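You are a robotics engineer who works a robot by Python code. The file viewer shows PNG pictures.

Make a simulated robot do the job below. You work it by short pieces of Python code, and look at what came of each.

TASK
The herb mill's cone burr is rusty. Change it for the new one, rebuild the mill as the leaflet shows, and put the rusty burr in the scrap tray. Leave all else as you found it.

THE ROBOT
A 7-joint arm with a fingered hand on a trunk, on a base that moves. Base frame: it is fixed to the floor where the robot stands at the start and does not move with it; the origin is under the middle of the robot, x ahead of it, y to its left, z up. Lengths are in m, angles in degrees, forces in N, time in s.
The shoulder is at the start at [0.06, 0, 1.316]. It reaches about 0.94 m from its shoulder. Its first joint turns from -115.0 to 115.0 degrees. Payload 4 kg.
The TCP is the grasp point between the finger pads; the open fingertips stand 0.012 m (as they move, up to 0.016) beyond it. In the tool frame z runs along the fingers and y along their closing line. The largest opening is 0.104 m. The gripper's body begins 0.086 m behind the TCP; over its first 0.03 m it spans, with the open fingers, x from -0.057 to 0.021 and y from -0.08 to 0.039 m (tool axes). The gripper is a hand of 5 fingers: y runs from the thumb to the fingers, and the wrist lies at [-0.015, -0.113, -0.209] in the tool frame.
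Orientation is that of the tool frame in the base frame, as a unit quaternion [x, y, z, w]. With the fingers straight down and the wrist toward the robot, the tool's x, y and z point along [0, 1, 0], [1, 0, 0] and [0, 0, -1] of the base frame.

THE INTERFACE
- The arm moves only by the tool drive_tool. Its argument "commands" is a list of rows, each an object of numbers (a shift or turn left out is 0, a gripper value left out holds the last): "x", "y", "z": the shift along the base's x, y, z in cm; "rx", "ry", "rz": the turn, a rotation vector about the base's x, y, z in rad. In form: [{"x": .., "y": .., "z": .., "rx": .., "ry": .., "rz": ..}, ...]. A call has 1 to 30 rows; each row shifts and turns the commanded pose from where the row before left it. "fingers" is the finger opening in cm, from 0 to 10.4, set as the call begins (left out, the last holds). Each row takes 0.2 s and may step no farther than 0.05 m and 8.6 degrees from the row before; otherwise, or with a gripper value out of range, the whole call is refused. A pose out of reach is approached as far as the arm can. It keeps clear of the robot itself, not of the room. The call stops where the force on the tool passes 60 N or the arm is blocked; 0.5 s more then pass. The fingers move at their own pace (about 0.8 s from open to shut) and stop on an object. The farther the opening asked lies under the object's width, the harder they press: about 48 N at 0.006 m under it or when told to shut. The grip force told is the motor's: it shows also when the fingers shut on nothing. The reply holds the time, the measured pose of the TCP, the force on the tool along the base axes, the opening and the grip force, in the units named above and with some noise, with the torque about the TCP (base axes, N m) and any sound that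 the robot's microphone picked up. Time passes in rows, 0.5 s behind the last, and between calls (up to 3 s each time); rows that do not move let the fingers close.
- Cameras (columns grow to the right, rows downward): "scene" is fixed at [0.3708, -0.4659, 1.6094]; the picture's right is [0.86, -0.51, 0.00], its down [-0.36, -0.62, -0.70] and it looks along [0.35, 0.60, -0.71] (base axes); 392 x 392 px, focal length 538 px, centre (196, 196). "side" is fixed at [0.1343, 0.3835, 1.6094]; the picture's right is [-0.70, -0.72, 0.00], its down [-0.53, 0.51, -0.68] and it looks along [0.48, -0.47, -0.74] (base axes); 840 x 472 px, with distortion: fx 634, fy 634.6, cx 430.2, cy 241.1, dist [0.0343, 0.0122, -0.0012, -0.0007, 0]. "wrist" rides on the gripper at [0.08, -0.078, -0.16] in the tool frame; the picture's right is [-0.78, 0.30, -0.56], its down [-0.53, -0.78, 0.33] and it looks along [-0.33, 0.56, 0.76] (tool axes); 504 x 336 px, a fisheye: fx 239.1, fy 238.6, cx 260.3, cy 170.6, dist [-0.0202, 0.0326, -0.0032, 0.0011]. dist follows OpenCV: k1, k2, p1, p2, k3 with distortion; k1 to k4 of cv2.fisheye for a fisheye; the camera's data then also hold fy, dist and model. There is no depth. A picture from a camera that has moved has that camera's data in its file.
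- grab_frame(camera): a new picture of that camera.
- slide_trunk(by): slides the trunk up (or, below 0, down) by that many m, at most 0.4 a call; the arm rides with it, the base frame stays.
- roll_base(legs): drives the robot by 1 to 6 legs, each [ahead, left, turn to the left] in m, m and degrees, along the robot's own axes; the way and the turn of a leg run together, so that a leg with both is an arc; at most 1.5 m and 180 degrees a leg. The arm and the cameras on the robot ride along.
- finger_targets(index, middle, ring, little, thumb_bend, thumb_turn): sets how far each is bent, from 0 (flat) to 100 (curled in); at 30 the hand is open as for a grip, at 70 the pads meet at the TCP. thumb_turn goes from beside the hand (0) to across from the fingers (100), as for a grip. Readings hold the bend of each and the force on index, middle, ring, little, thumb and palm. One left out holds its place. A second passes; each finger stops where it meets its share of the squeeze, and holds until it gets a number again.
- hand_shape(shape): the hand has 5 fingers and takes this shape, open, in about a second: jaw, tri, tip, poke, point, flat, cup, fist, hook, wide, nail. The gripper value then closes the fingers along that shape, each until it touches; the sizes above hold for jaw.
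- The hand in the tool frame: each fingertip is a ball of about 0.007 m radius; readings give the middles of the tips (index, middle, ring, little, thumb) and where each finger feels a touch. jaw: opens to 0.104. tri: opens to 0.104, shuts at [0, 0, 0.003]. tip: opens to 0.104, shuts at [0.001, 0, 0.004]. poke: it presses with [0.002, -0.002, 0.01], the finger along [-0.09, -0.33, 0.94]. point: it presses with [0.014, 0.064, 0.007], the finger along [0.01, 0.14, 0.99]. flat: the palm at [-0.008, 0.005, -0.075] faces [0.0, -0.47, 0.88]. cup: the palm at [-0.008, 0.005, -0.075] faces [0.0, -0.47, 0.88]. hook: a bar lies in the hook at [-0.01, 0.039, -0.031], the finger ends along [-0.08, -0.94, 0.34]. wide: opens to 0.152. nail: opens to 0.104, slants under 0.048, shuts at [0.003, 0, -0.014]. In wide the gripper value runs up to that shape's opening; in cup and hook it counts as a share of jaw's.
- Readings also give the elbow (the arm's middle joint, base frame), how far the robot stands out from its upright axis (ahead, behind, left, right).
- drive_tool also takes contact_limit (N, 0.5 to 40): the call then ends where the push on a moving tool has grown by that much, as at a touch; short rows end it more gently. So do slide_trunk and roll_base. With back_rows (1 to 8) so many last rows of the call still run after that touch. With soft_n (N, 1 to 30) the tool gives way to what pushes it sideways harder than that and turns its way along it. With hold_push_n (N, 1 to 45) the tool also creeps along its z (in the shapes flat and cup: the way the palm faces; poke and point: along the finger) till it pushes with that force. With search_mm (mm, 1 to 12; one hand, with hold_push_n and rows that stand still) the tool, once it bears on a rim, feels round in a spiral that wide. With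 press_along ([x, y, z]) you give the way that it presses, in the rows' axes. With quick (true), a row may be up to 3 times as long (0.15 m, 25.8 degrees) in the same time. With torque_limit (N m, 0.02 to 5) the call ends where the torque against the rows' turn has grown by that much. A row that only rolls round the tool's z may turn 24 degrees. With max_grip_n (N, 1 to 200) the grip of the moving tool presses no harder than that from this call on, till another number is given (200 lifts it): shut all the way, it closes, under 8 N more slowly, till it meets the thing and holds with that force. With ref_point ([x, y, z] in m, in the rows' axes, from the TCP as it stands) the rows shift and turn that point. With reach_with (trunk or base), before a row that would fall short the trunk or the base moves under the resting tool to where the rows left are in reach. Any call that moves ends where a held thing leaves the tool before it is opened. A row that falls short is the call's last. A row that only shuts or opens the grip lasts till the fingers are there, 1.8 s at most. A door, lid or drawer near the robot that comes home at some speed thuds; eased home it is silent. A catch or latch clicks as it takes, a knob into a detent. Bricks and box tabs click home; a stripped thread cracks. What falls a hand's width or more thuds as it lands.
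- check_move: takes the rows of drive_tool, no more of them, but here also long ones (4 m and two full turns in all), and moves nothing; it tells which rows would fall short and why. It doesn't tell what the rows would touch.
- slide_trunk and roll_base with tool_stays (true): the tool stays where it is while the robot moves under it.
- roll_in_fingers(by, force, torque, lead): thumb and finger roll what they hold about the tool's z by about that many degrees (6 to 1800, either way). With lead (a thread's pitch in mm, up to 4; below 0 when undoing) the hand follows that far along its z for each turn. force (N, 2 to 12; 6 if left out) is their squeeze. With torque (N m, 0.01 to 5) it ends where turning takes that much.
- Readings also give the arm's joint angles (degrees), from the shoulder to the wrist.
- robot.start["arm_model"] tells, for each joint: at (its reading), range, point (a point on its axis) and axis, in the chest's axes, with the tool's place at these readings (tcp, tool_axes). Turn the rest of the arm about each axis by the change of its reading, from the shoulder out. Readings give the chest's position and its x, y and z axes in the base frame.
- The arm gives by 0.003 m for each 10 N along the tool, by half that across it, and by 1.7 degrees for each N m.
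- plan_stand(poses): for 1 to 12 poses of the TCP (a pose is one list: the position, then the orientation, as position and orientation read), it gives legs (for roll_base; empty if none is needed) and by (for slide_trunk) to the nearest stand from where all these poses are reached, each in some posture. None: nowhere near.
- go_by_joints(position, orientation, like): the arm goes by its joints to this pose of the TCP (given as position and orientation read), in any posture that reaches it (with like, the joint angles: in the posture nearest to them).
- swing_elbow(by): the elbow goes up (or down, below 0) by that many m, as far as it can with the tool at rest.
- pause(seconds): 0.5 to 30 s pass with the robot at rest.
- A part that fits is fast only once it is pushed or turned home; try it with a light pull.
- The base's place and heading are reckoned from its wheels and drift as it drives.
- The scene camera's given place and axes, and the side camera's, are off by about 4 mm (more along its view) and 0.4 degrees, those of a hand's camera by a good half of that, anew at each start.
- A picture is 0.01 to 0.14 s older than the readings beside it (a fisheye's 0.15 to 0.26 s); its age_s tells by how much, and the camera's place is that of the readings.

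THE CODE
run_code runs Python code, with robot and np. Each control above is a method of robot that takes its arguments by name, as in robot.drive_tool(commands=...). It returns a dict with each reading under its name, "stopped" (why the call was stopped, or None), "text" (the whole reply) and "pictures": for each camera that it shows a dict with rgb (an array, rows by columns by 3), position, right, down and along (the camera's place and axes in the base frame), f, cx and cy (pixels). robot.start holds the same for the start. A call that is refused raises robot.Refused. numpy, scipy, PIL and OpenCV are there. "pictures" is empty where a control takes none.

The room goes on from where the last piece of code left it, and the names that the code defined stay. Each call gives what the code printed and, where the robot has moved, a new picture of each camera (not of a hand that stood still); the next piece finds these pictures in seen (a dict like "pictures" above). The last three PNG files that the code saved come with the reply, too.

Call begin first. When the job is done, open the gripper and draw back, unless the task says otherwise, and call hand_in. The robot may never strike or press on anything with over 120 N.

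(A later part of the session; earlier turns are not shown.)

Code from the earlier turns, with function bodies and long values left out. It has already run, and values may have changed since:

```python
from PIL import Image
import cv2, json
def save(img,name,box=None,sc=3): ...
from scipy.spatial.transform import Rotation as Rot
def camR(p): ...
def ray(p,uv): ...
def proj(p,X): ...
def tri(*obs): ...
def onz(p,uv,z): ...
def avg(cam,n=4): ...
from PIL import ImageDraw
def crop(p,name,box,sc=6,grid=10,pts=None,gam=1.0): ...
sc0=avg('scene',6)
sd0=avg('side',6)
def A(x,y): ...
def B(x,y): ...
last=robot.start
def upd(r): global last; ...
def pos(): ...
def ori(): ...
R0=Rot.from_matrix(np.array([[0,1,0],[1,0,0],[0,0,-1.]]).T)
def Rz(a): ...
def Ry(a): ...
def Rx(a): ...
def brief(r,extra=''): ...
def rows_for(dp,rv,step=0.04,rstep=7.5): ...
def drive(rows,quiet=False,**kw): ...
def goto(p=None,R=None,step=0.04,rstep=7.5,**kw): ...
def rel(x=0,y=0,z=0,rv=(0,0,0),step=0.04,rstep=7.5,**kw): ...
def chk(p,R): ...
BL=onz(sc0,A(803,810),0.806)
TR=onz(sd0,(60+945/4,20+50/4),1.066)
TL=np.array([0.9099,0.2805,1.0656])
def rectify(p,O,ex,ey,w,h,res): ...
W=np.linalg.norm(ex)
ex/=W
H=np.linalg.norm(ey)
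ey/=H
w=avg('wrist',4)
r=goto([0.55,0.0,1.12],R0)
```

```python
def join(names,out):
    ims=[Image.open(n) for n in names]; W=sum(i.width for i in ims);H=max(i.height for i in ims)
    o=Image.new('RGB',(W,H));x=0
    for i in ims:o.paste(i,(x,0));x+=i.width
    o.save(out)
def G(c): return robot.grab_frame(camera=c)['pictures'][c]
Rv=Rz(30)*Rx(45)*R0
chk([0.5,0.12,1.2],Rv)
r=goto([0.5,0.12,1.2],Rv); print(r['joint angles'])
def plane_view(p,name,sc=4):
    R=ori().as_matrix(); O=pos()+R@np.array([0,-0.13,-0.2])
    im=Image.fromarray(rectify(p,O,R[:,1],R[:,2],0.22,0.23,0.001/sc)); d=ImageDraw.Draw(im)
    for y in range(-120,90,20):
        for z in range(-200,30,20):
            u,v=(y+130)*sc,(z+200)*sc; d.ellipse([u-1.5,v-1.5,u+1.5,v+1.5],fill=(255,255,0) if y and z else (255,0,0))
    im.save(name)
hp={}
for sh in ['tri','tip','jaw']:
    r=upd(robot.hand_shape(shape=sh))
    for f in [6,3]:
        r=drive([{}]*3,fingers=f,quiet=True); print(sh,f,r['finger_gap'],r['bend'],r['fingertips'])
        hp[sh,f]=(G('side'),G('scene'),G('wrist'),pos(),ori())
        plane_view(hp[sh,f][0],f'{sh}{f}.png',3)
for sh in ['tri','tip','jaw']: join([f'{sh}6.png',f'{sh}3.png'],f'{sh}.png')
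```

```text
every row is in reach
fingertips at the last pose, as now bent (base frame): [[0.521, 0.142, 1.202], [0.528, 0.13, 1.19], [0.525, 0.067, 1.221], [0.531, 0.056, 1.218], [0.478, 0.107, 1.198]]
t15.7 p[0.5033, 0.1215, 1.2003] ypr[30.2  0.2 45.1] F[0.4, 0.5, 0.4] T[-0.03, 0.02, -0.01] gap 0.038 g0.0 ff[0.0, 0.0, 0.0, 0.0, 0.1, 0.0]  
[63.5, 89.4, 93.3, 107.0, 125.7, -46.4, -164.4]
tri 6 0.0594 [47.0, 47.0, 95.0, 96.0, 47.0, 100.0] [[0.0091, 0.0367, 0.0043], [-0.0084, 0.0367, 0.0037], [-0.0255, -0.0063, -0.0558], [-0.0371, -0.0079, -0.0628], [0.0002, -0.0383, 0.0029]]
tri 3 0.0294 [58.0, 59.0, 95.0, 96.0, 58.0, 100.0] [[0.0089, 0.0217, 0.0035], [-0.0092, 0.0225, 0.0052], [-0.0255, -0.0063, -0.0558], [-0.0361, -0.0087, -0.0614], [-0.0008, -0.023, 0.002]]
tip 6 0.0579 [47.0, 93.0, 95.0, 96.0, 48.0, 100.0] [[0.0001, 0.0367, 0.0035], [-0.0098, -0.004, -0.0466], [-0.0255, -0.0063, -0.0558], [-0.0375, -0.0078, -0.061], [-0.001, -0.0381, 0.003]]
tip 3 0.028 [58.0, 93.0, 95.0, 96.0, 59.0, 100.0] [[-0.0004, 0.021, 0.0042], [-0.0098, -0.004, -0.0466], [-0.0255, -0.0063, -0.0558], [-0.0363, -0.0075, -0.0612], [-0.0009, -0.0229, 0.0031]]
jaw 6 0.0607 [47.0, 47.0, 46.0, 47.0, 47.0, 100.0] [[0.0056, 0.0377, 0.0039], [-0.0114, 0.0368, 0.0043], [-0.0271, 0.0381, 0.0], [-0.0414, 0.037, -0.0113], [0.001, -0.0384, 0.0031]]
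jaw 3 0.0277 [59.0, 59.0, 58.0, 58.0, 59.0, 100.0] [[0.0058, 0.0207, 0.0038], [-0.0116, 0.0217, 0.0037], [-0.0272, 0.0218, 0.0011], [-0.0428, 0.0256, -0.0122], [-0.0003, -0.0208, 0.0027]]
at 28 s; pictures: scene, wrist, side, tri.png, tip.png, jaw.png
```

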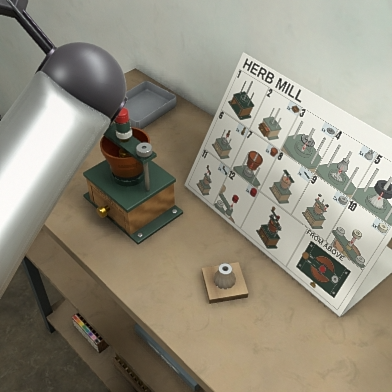

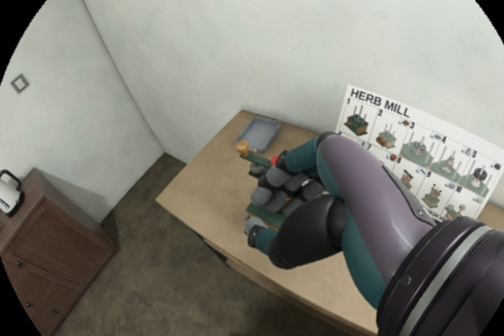

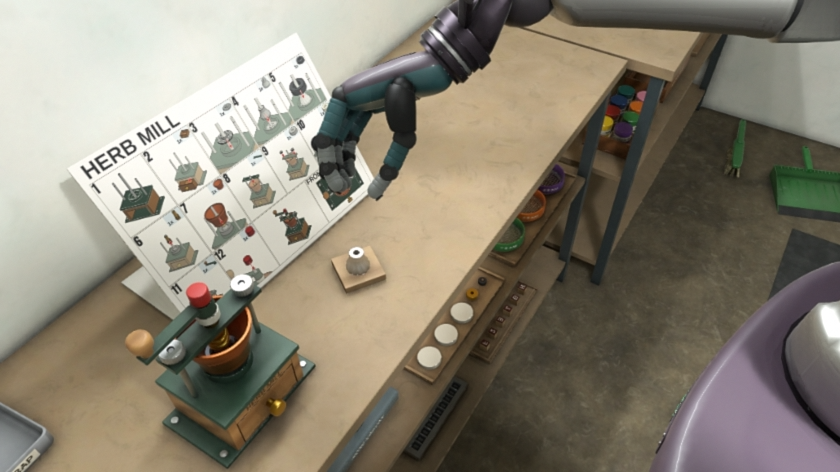

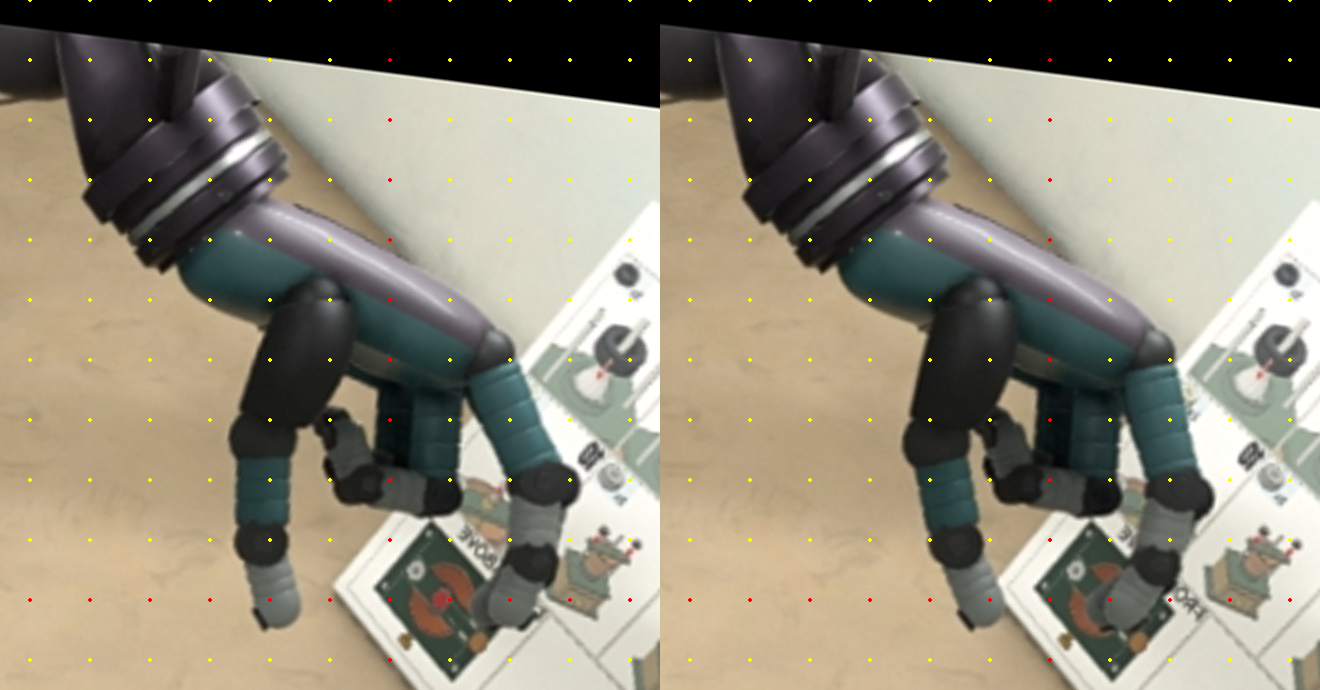

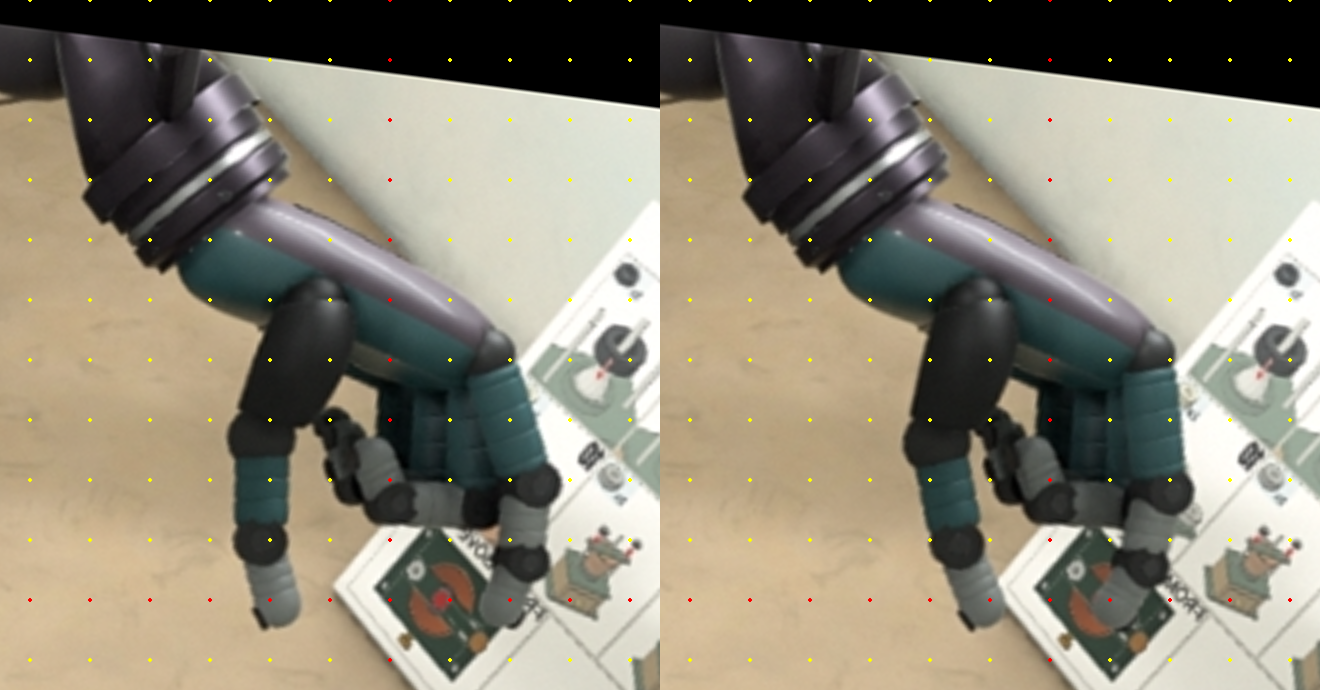

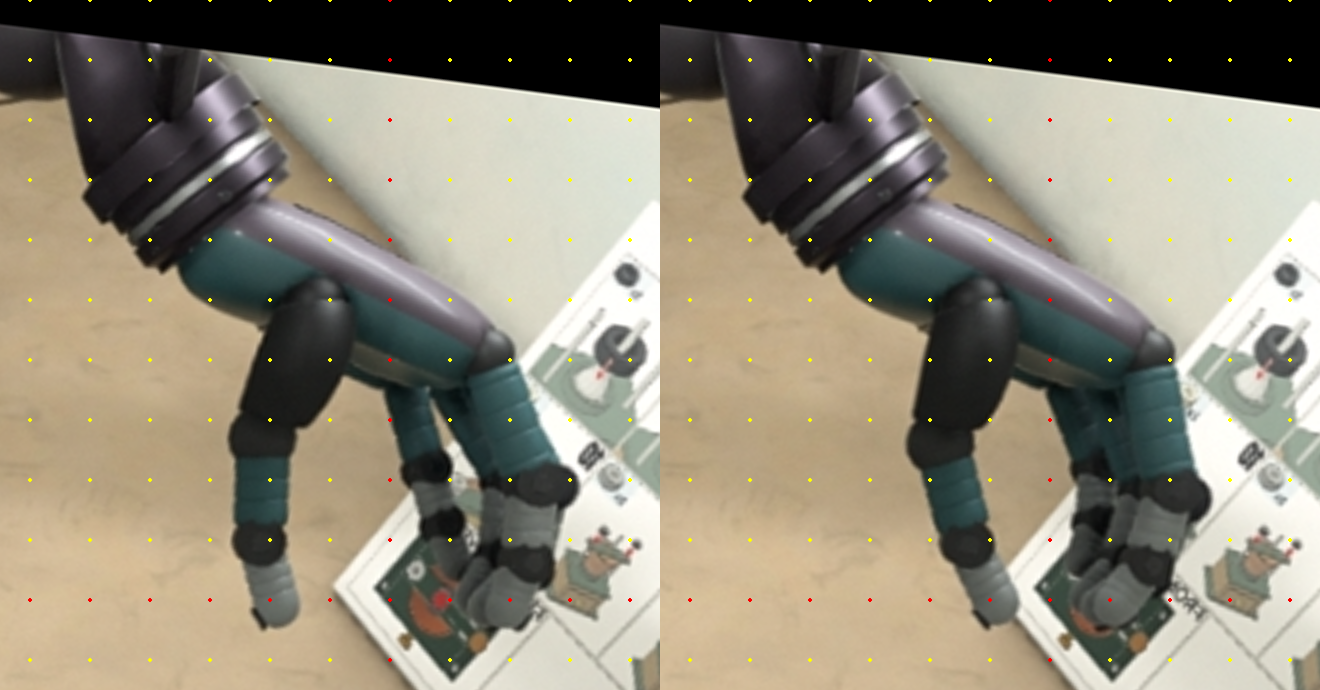

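```python
C=np.array([0.6425,0.2606]); YAW=13.9
Rm=Rz(YAW)*R0
U=Rz(YAW).apply([0,1,0]); V=Rz(YAW).apply([1,0,0])
def M(v,u,z): return np.array([C[0],C[1],0])+v*V+u*U+np.array([0,0,z])
upd(robot.hand_shape(shape='tri')); drive([{}]*2,fingers=4,quiet=True)
goto([0.6,0.08,1.12],Rm)
goto([0.66,0.09,0.97],Rz(25)*Ry(-10)*R0); print(last['joint angles'])
robot.pause(seconds=0.5)
w1=avg('wrist',5)
c=proj(w1,M(0,0,0.97))[0]; print(c)
crop(w1,'a.png',(max(0,c[0]-110),max(0,c[1]-110),c[0]+110,c[1]+110),5,gam=0.8)
for uv in [(330,455),(400,375),(470,280),(625,62)]: print(onz(sd0,uv,0.80))
for uv in [(0,185),(205,390),(136,68)]: print(onz(sc0,uv,0.80))
for uv in [A(265,245),A(535,75),A(745,185),A(475,365)]: print('tray',onz(sc0,uv,0.825))
```

```text
t32.8 p[0.6012, 0.0792, 1.1174] ypr[14.1  0.1  0.1] F[0.0, 0.1, -0.1] T[0.0, 0.03, 0.01] gap 0.0397 g0.0 ff[0.0, 0.0, 0.0, 0.1, 0.0, 0.0]  
t34.2 p[0.658, 0.0925, 0.9707] ypr[ 24.7 -10.2   0.1] F[0.7, 0.0, 0.6] T[-0.01, -0.02, -0.01] gap 0.0397 g0.0 ff[0.0, 0.0, 0.1, 0.1, 0.0, 0.1]  
[40.0, 87.5, 60.7, 93.2, 38.5, -25.8, -111.1]
[129.8915  72.1778]
[0.4849 0.2266 0.8   ]
[0.5089 0.08   0.8   ]
[ 0.5597 -0.1216  0.8   ]
[ 0.7558 -0.8522  0.8   ]
[0.4244 0.4583 0.8   ]
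[ 0.5697 -0.1538  0.8   ]
[0.8766 0.7237 0.8   ]
tray [0.7294 0.5756 0.825 ]
tray [0.8579 0.6222 0.825 ]
tray [0.8913 0.5224 0.825 ]
tray [0.7629 0.4775 0.825 ]
at 35 s; pictures: scene, wrist, side, a.png
```

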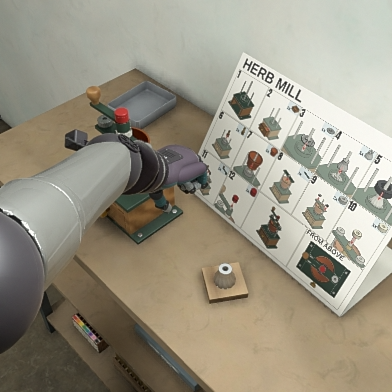

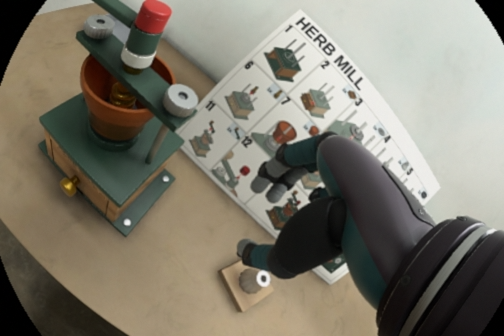

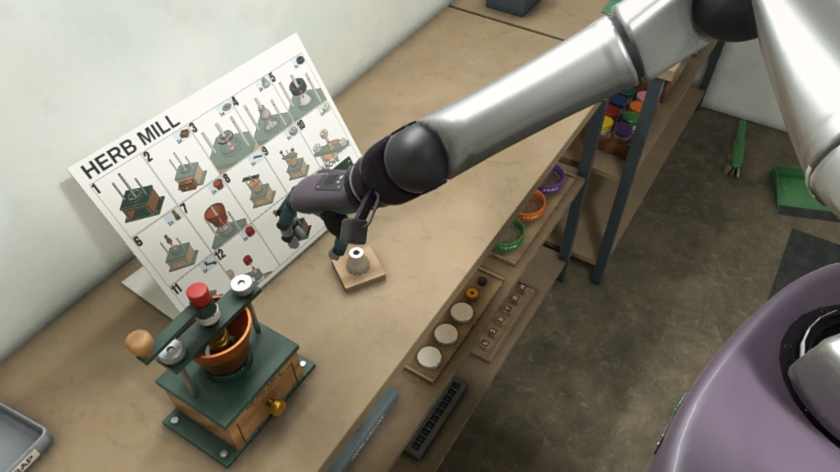

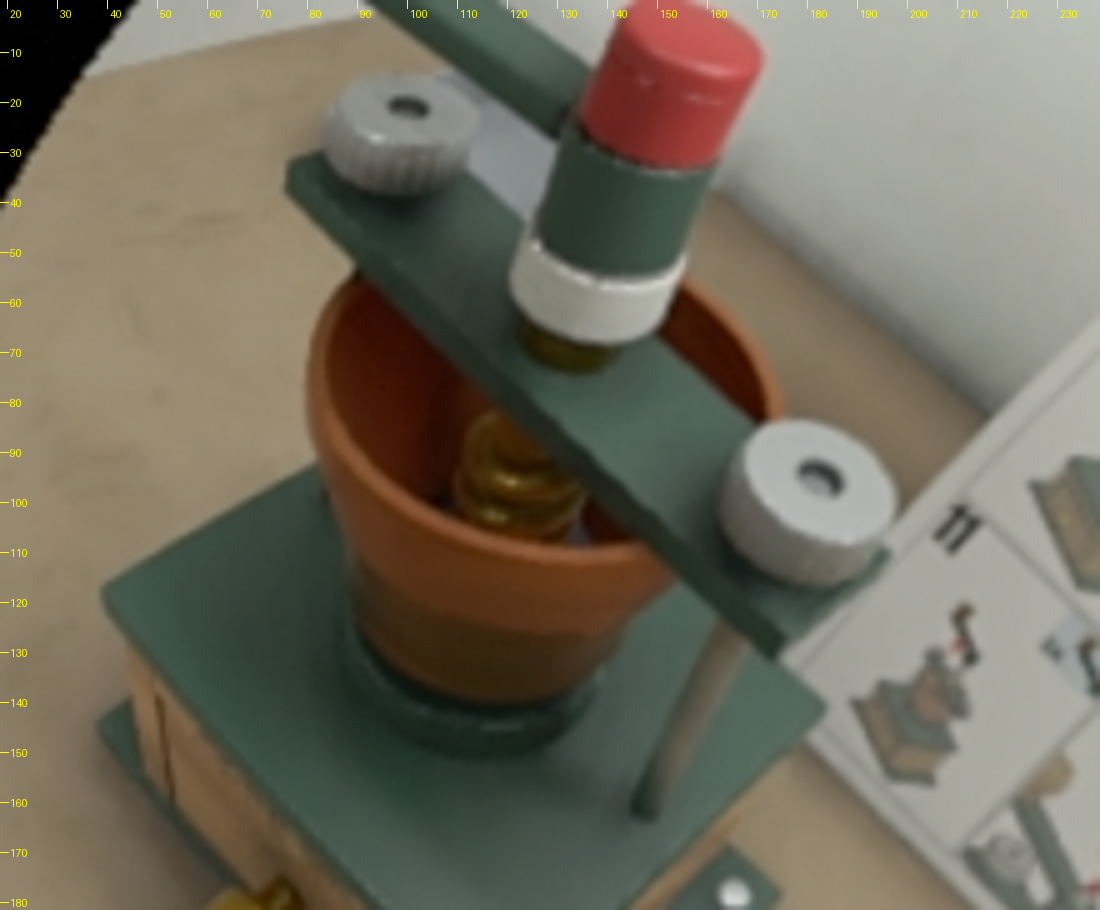

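```python
views=[w,w1]
def still(t=0.5):
    r=upd(robot.pause(seconds=t)); return r
def avgp(cam='wrist',n=4):
    ps=[G(cam) for _ in range(n)]
    p=dict(ps[-1]); p['rgb']=np.mean([q['rgb'].astype(float) for q in ps],0).round().astype(np.uint8)
    p['position']=np.mean([q['position'] for q in ps],0)
    Rr=Rot.from_matrix([camR(q) for q in ps]).mean().as_matrix(); p['right'],p['down'],p['along']=Rr
    p['sd']=np.std([q['position'] for q in ps],0)
    return p
goto([0.62,0.05,1.12],Rm,quiet=True)
for p_,R_ in [([0.66,0.05,1.08],Rz(50)*Ry(-15)*R0),([0.70,0.0,1.02],Rz(-15)*Ry(-25)*R0),([0.68,0.12,1.13],Rz(10)*Ry(-35)*R0),(M(0,0,1.11),Rm),([0.62,0.2,1.13],Rz(45)*Ry(-10)*R0),([0.6,0.1,1.12],Rz(10)*Rx(25)*Ry(-15)*R0),([0.66,-0.05,1.05],Rz(20)*Rx(-20)*Ry(-20)*R0)]:
    goto(p_,R_); still(); views.append(avgp()); print(views[-1]['sd'],last['joint angles'])
ims=[v['rgb'] for v in views]
Image.fromarray(np.vstack([np.hstack(ims[i:i+3]) for i in (0,3,6)])).save('a.png')
```

```text
t37.6 p[0.6413, 0.0453, 1.0954] ypr[36.  -9.8  1. ] F[0.2, 0.0, -0.1] T[0.0, -0.01, 0.03] gap 0.0397 g0.1 ff[0.1, 0.0, 0.1, 0.1, 0.0, 0.1]  
   >> out of reach, approached as far as the arm can: row 5 (row 5: joint 7 at its end (1 is at the shoulder); short by 0.009 m and 6.0 degrees)
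[0. 0. 0.] [54.4, 84.0, 79.4, 97.1, 87.7, -31.9, -169.9]
t40.4 p[0.7009, 0.002, 1.0208] ypr[-14.6 -25.   -0.1] F[-0.5, -1.1, 0.1] T[-0.03, 0.0, -0.03] gap 0.0397 g0.1 ff[0.1, 0.0, 0.0, 0.0, 0.0, 0.0]  
[0. 0. 0.] [46.4, 107.9, 80.2, 96.7, 7.6, -67.0, -93.8]
t42.5 p[0.6814, 0.119, 1.1299] ypr[  9.6 -35.    0.3] F[-0.1, 0.0, -0.2] T[-0.01, 0.0, -0.03] gap 0.0397 g0.0 ff[0.0, 0.0, 0.0, 0.0, 0.0, 0.0]  
[0. 0. 0.] [45.4, 100.8, 83.6, 108.1, 7.1, -54.7, -99.1]
t45.3 p[0.6412, 0.2604, 1.1087] ypr[14.   0.1 -0.5] F[0.8, 0.7, -0.6] T[-0.03, 0.0, -0.01] gap 0.0397 g0.1 ff[0.0, 0.1, 0.1, 0.0, 0.1, 0.1]  
[0. 0. 0.] [18.1, 90.3, 89.2, 87.1, 57.0, -69.2, -118.8]
t47.4 p[0.6215, 0.2002, 1.132] ypr[ 45.1 -10.    0.5] F[-0.2, 0.2, -0.4] T[0.01, 0.01, 0.02] gap 0.0397 g0.0 ff[0.1, 0.0, 0.0, 0.0, 0.0, 0.0]  
[0. 0. 0.] [38.4, 93.8, 92.7, 97.9, 72.6, -47.6, -160.7]
t49.8 p[0.5993, 0.0998, 1.1204] ypr[  3.2 -13.5  25.7] F[1.3, -0.6, 0.5] T[0.05, 0.01, -0.02] gap 0.0397 g0.1 ff[0.0, 0.0, 0.1, 0.0, 0.0, 0.0]  
[0. 0. 0.] [59.7, 109.9, 94.4, 114.5, 46.7, -51.1, -118.2]
t53.0 p[0.6613, -0.0472, 1.0483] ypr[ 27.3 -18.7 -21.3] F[-0.2, -0.8, 0.4] T[0.01, 0.0, 0.02] gap 0.0397 g0.0 ff[0.0, 0.0, 0.0, 0.0, 0.0, 0.0]  
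[0. 0. 0.] [63.9, 102.1, 80.4, 105.0, 26.2, -41.2, -142.7]
at 53 s; pictures: scene, wrist, side, a.png
```

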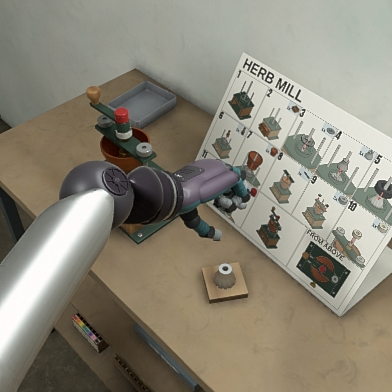

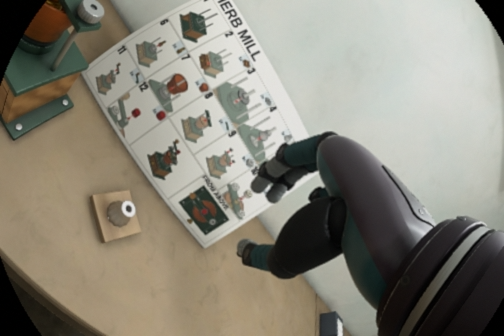

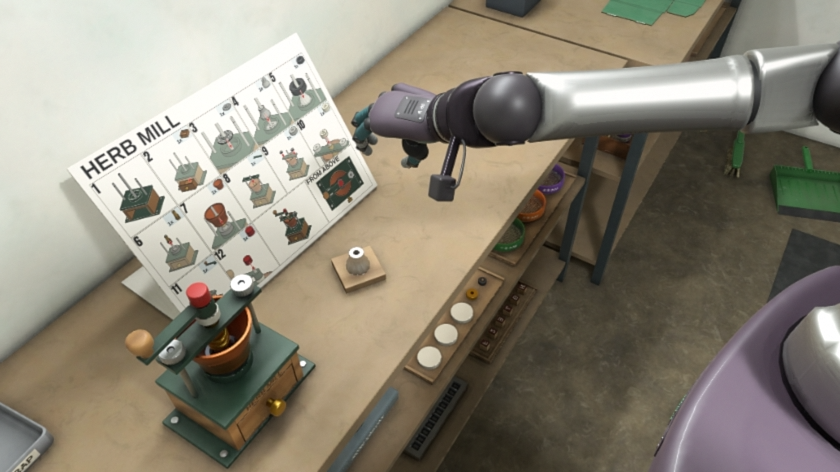

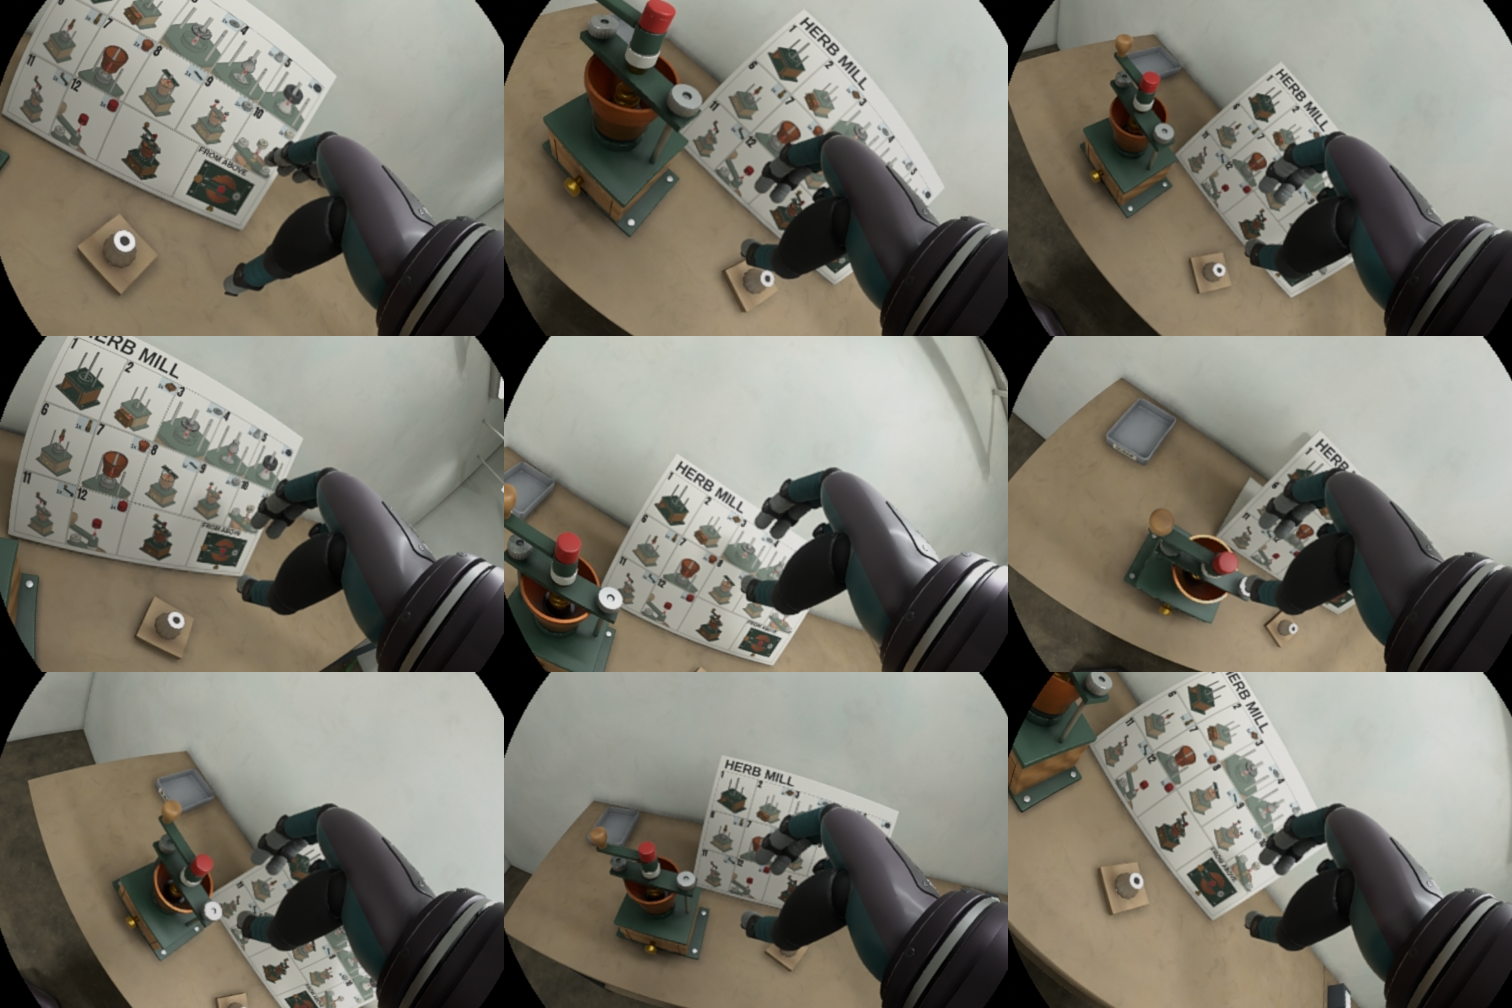

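```python
from scipy.optimize import least_squares
allv=views+[sd0,sc0]
res=0.0005
def gray(im): return cv2.cvtColor(im,cv2.COLOR_RGB2GRAY).astype(np.float32)
ey2=ey-ex*(ex@ey); ey2/=np.linalg.norm(ey2)
rects=[gray(rectify(v,TL,ex,ey2,W,H,res)) for v in allv]
ref=rects[3].copy(); refs=[rects[3],rects[-2],rects[0]]
ref=rects[-2]
obs=[];X0=[]
hw=24;sr=16
cand=cv2.goodFeaturesToTrack(cv2.GaussianBlur(ref,(0,0),2),120,0.02,35,blockSize=15)[:,0].astype(int)
for (u,v) in cand:
    if u<hw+sr or v<hw+sr or u>=ref.shape[1]-hw-sr or v>=ref.shape[0]-hw-sr: continue
    T=cv2.GaussianBlur(ref,(0,0),1.5)[v-hw:v+hw+1,u-hw:u+hw+1]; o=[]
    for i,rc in enumerate(rects):
        s=cv2.GaussianBlur(rc[v-hw-sr:v+hw+sr+1,u-hw-sr:u+hw+sr+1],(0,0),1.5)
        m=cv2.matchTemplate(s,T,cv2.TM_CCOEFF_NORMED); _,mx,_,(a,b)=cv2.minMaxLoc(m)
        if mx>0.93 and 0<a<2*sr and 0<b<2*sr:
            da=(m[b,a-1]-m[b,a+1])/(2*(m[b,a-1]-2*m[b,a]+m[b,a+1])); db=(m[b-1,a]-m[b+1,a])/(2*(m[b-1,a]-2*m[b,a]+m[b+1,a]))
            X=TL+(u+a-sr+da)*res*ex+(v+b-sr+db)*res*ey2
            o.append((i,proj(allv[i],X)[0]))
    if len(o)>=4:
        for i,q in o: obs.append((i,len(X0),q))
        X0.append(TL+u*res*ex+v*res*ey2)
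nleaf=len(X0); print(nleaf,len(obs),np.bincount([o[0] for o in obs]))
feat={'sFR':M(-0.0455,-0.0795,0.812),'sBR':M(0.0455,-0.0795,0.812),'sFL':M(-0.0455,0.0795,0.812),'nR':M(0,-0.057,0.9925),'nL':M(0,0.057,0.9925),'cap':M(0,0,1.0388),'burr':np.array([0.7011,-0.0016,0.8493])}
tiles=[]
for k,X in feat.items():
    row=[]
    for v in allv:
        t=rectify(v,X+np.array([0.018,0.018,0]),np.array([0,-1.,0]),np.array([-1.,0,0]),0.03601,0.03601,0.00025).copy()
        t[72,::6]=(0,255,255);t[::6,72]=(0,255,255); row.append(t)
    tiles.append(np.hstack(row))
Image.fromarray(np.vstack(tiles)).save('a.png')
```

```text
95 687 [81 47 39 93 71 11 36 38 84 95 92]
at 53 s; pictures: a.png
```

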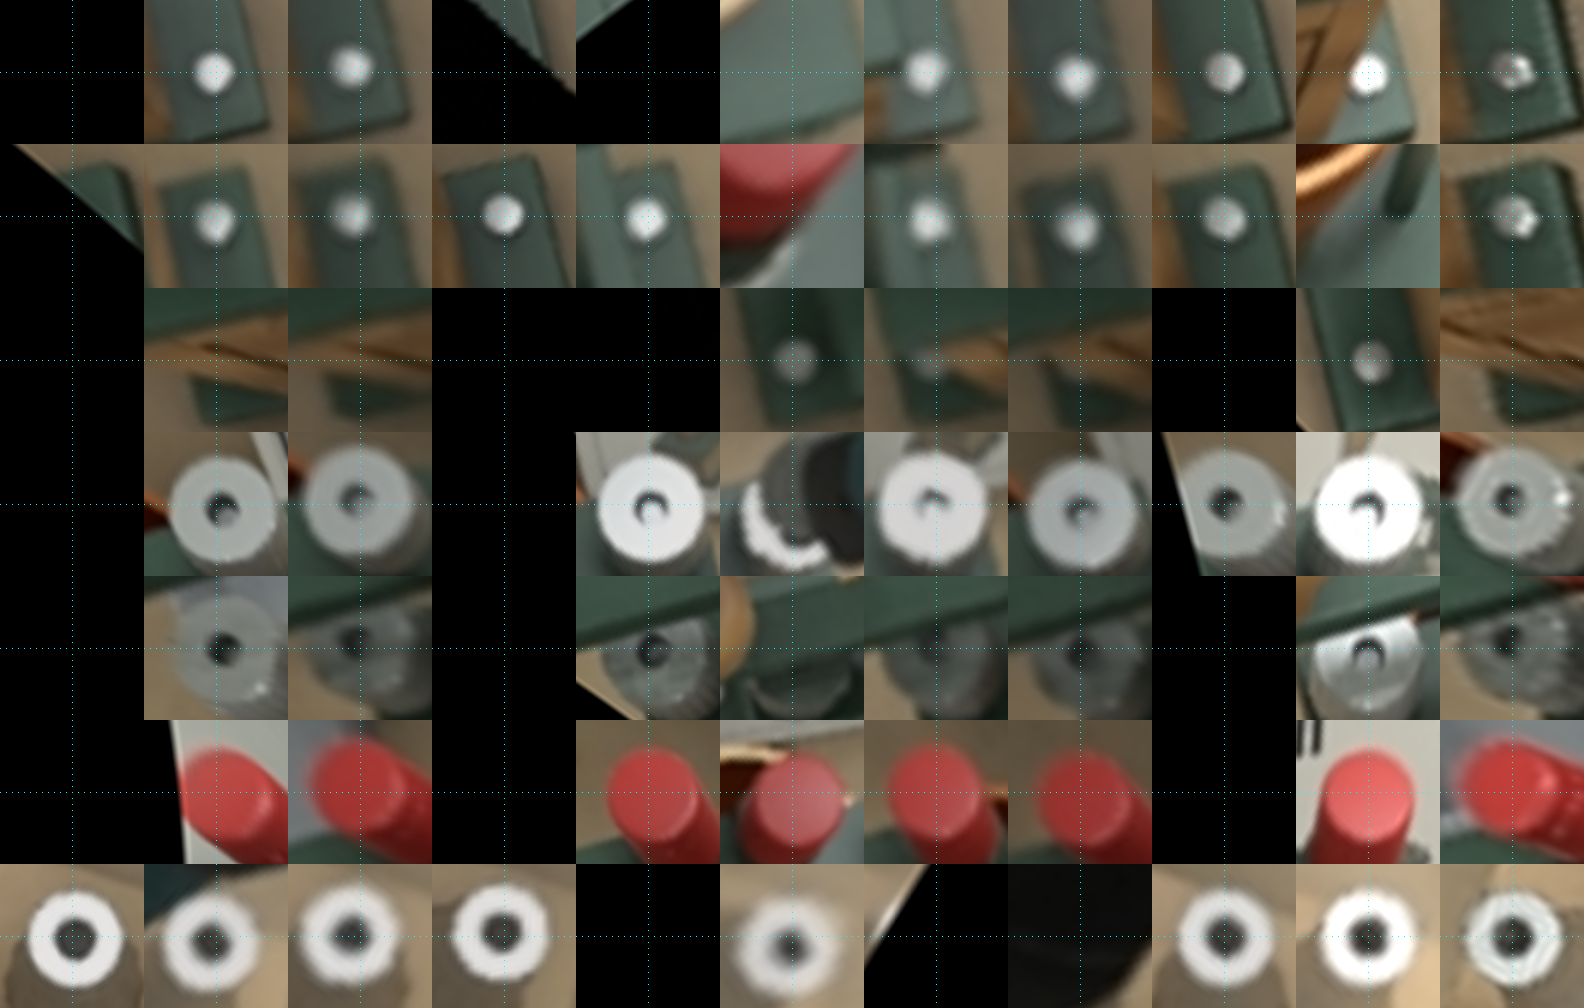

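```python
picks={'sFR':{1:(214,73),2:(352,67),6:(927,72),7:(1076,77),8:(1224,72),9:(1369,74),10:(1513,71)},
'sBR':{1:(215,221),2:(354,215),3:(504,214),4:(647,219),6:(930,221),7:(1078,229),8:(1225,217),10:(1516,216)},
'sFL':{5:(796,361),9:(1371,361)},
'nR':{1:(222,510),2:(359,500),4:(651,508),6:(933,505),7:(1082,513),8:(1227,503),9:(1368,509),10:(1511,499)},
'nL':{1:(223,650),4:(653,652),9:(1369,653),10:(1509,641)},
'cap':{1:(223,794),2:(358,784),4:(652,795),5:(799,801),6:(935,790),7:(1082,797),9:(1370,796),10:(1509,784)},
'burr':{0:(75,939),1:(210,944),2:(352,934),3:(501,932),5:(791,949),8:(1225,937),9:(1369,937),10:(1513,936)}}
obs=[o for o in obs if o[1]<nleaf]; X0=X0[:nleaf]; names=[]
for r_,(k,X) in enumerate(feat.items()):
    for i,(a,b) in picks[k].items():
        Xp=X+np.array([-(b-r_*144-72)*0.00025,-(a-i*144-72)*0.00025,0]); obs.append((i,len(X0),proj(allv[i],Xp)[0]))
    X0.append(X);names.append(k)
def adj(p,d):
    q=dict(p); Rc=camR(p); q['position']=np.array(p['position'])+Rc.T@d[:3]
    Rn=Rot.from_rotvec(d[3:6]).as_matrix()@Rc; q['right'],q['down'],q['along']=Rn; return q
nv=len(views); oi=np.array([o[0] for o in obs]); oj=np.array([o[1] for o in obs]); oq=np.array([o[2] for o in obs])
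def cams(x): return [adj(adj(views[i],x[:6]),x[18+6*i:24+6*i]) for i in range(nv)]+[adj(sd0,x[6:12]),adj(sc0,x[12:18])]
def fres(x):
    cs=cams(x); Xs=x[18+6*nv:].reshape(-1,3); out=[]
    for i,c in enumerate(cs):
        m=oi==i; out.append(((proj(c,Xs[oj[m]])-oq[m])/0.25).ravel())
    out.append(x[:6]/np.array([.0025]*3+[.004]*3)); out.append(x[6:18]/np.tile([.004,.004,.006,.007,.007,.007],2))
    out.append(x[18:18+6*nv]/np.tile([.0004]*3+[.002]*3,nv))
    return np.concatenate(out)
x0=np.concatenate([np.zeros(18+6*nv),np.ravel(X0)])
sol=least_squares(fres,x0,loss='soft_l1',x_scale=0.001,max_nfev=30)
x=sol.x; print(np.sqrt(np.mean(sol.fun[:2*len(obs)]**2))*0.25)
print(x[:18].reshape(3,6)); print(x[18:18+6*nv].reshape(-1,6))
Xs=x[18+6*nv:].reshape(-1,3)
for k,X in zip(names,Xs[nleaf:]): print(k,X)
CAL={'wrist':x[:6].copy(),'side':x[6:12].copy(),'scene':x[12:18].copy()}
```

```text
0.06793328573831971
[[-0.001  -0.002  -0.002   0.002  -0.0008  0.006 ]
 [ 0.0018 -0.0004 -0.0038  0.0012  0.0017  0.0001]
 [ 0.0004 -0.001   0.0005  0.0007  0.0025  0.0062]]
[[-0.0001 -0.     -0.     -0.0004  0.0005 -0.0009]
 [ 0.0004  0.0001  0.     -0.0003  0.0001  0.0012]
 [-0.0002  0.0003 -0.001   0.0021 -0.0006  0.0004]
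 [ 0.0001  0.0009 -0.0011  0.0014 -0.0014  0.0006]
 [ 0.0001 -0.0005  0.      0.0009 -0.0003 -0.0016]
 [-0.0001 -0.001   0.0002 -0.0014  0.0019  0.0002]
 [-0.0001  0.0003 -0.0001  0.0003  0.0001  0.0005]
 [ 0.0001 -0.0001  0.0005 -0.0011  0.0003  0.0008]
 [-0.     -0.0002  0.0003 -0.0005 -0.0005 -0.0006]]
sFR [0.6165 0.1736 0.811 ]
sBR [0.7041 0.1953 0.8111]
sFL [0.5784 0.3279 0.8109]
nR [0.6551 0.2063 0.992 ]
nL [0.6274 0.3172 0.9919]
cap [0.6412 0.2615 1.0392]
burr [ 0.7    -0.0007  0.8493]
at 53 s; pictures: none, as the robot has not moved
```

```python
C=np.array([0.64125,0.2617]); YAW=14.0
Rm=Rz(YAW)*R0
U=Rz(YAW).apply([0,1,0]); V=Rz(YAW).apply([1,0,0])
CS=cams(x)
def shot(cam='wrist',n=3): return adj(avgp(cam,n),CAL[cam])
def elev(p,X,z0,z1,half=0.05,res=0.0002,gam=0.75,gr=0.005):
    X=np.array(X,float); d=X[:2]-p['position'][:2]; d/=np.linalg.norm(d); e=np.array([d[1],-d[0],0])
    O=np.array([X[0],X[1],z1])-e*half
    t=rectify(p,O,e,np.array([0,0,-1.]),2*half+1e-6,z1-z0+1e-6,res); t=(255*(t/255.)**gam).astype(np.uint8)
    im=Image.fromarray(t); dr=ImageDraw.Draw(im)
    for z in np.arange(np.ceil(z0/gr)*gr,z1,gr):
        v=(z1-z)/res
        if round(z*1000)%10==0: dr.text((0,v-5),f'{z*1000:.0f}',fill=(255,255,0))
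        for s in np.arange(-np.floor(half/gr)*gr,half,gr):
            u=(s+half)/res; dr.ellipse([u-.8,v-.8,u+.8,v+.8],fill=(0,255,255) if abs(s)<1e-6 else (255,255,0))
    return im
def hj(ims,out):
    W_=sum(i.width for i in ims);H_=max(i.height for i in ims);o=Image.new('RGB',(W_,H_));x_=0
    for i in ims:o.paste(i,(x_,0));x_+=i.width
    o.save(out)
hj([elev(CS[i],M(0,0,0),0.86,1.06) for i in (1,2,10)],'a.png')
hj([elev(CS[i],M(0,-0.0572,0),0.95,1.01,0.025,0.0001) for i in (1,2,10)],'b.png')
hj([elev(CS[i],[0.7,-0.0007,0],0.79,0.87,0.025,0.0001) for i in (0,3,8)],'c.png')
for i in (1,2,10): 
    d=M(0,0,1.0)-CS[i]['position']; print(np.degrees(np.arctan2(-d[2],np.hypot(*d[:2]))))
for i in (0,3,8): 
    d=np.array([0.7,0,0.83])-CS[i]['position']; print(np.degrees(np.arctan2(-d[2],np.hypot(*d[:2]))))
```

```text
33.15533110181478
44.639865953617
38.1822706160766
67.13176218809585
62.002014719314474
56.67969932934038
at 53 s; pictures: a.png, b.png, c.png
```

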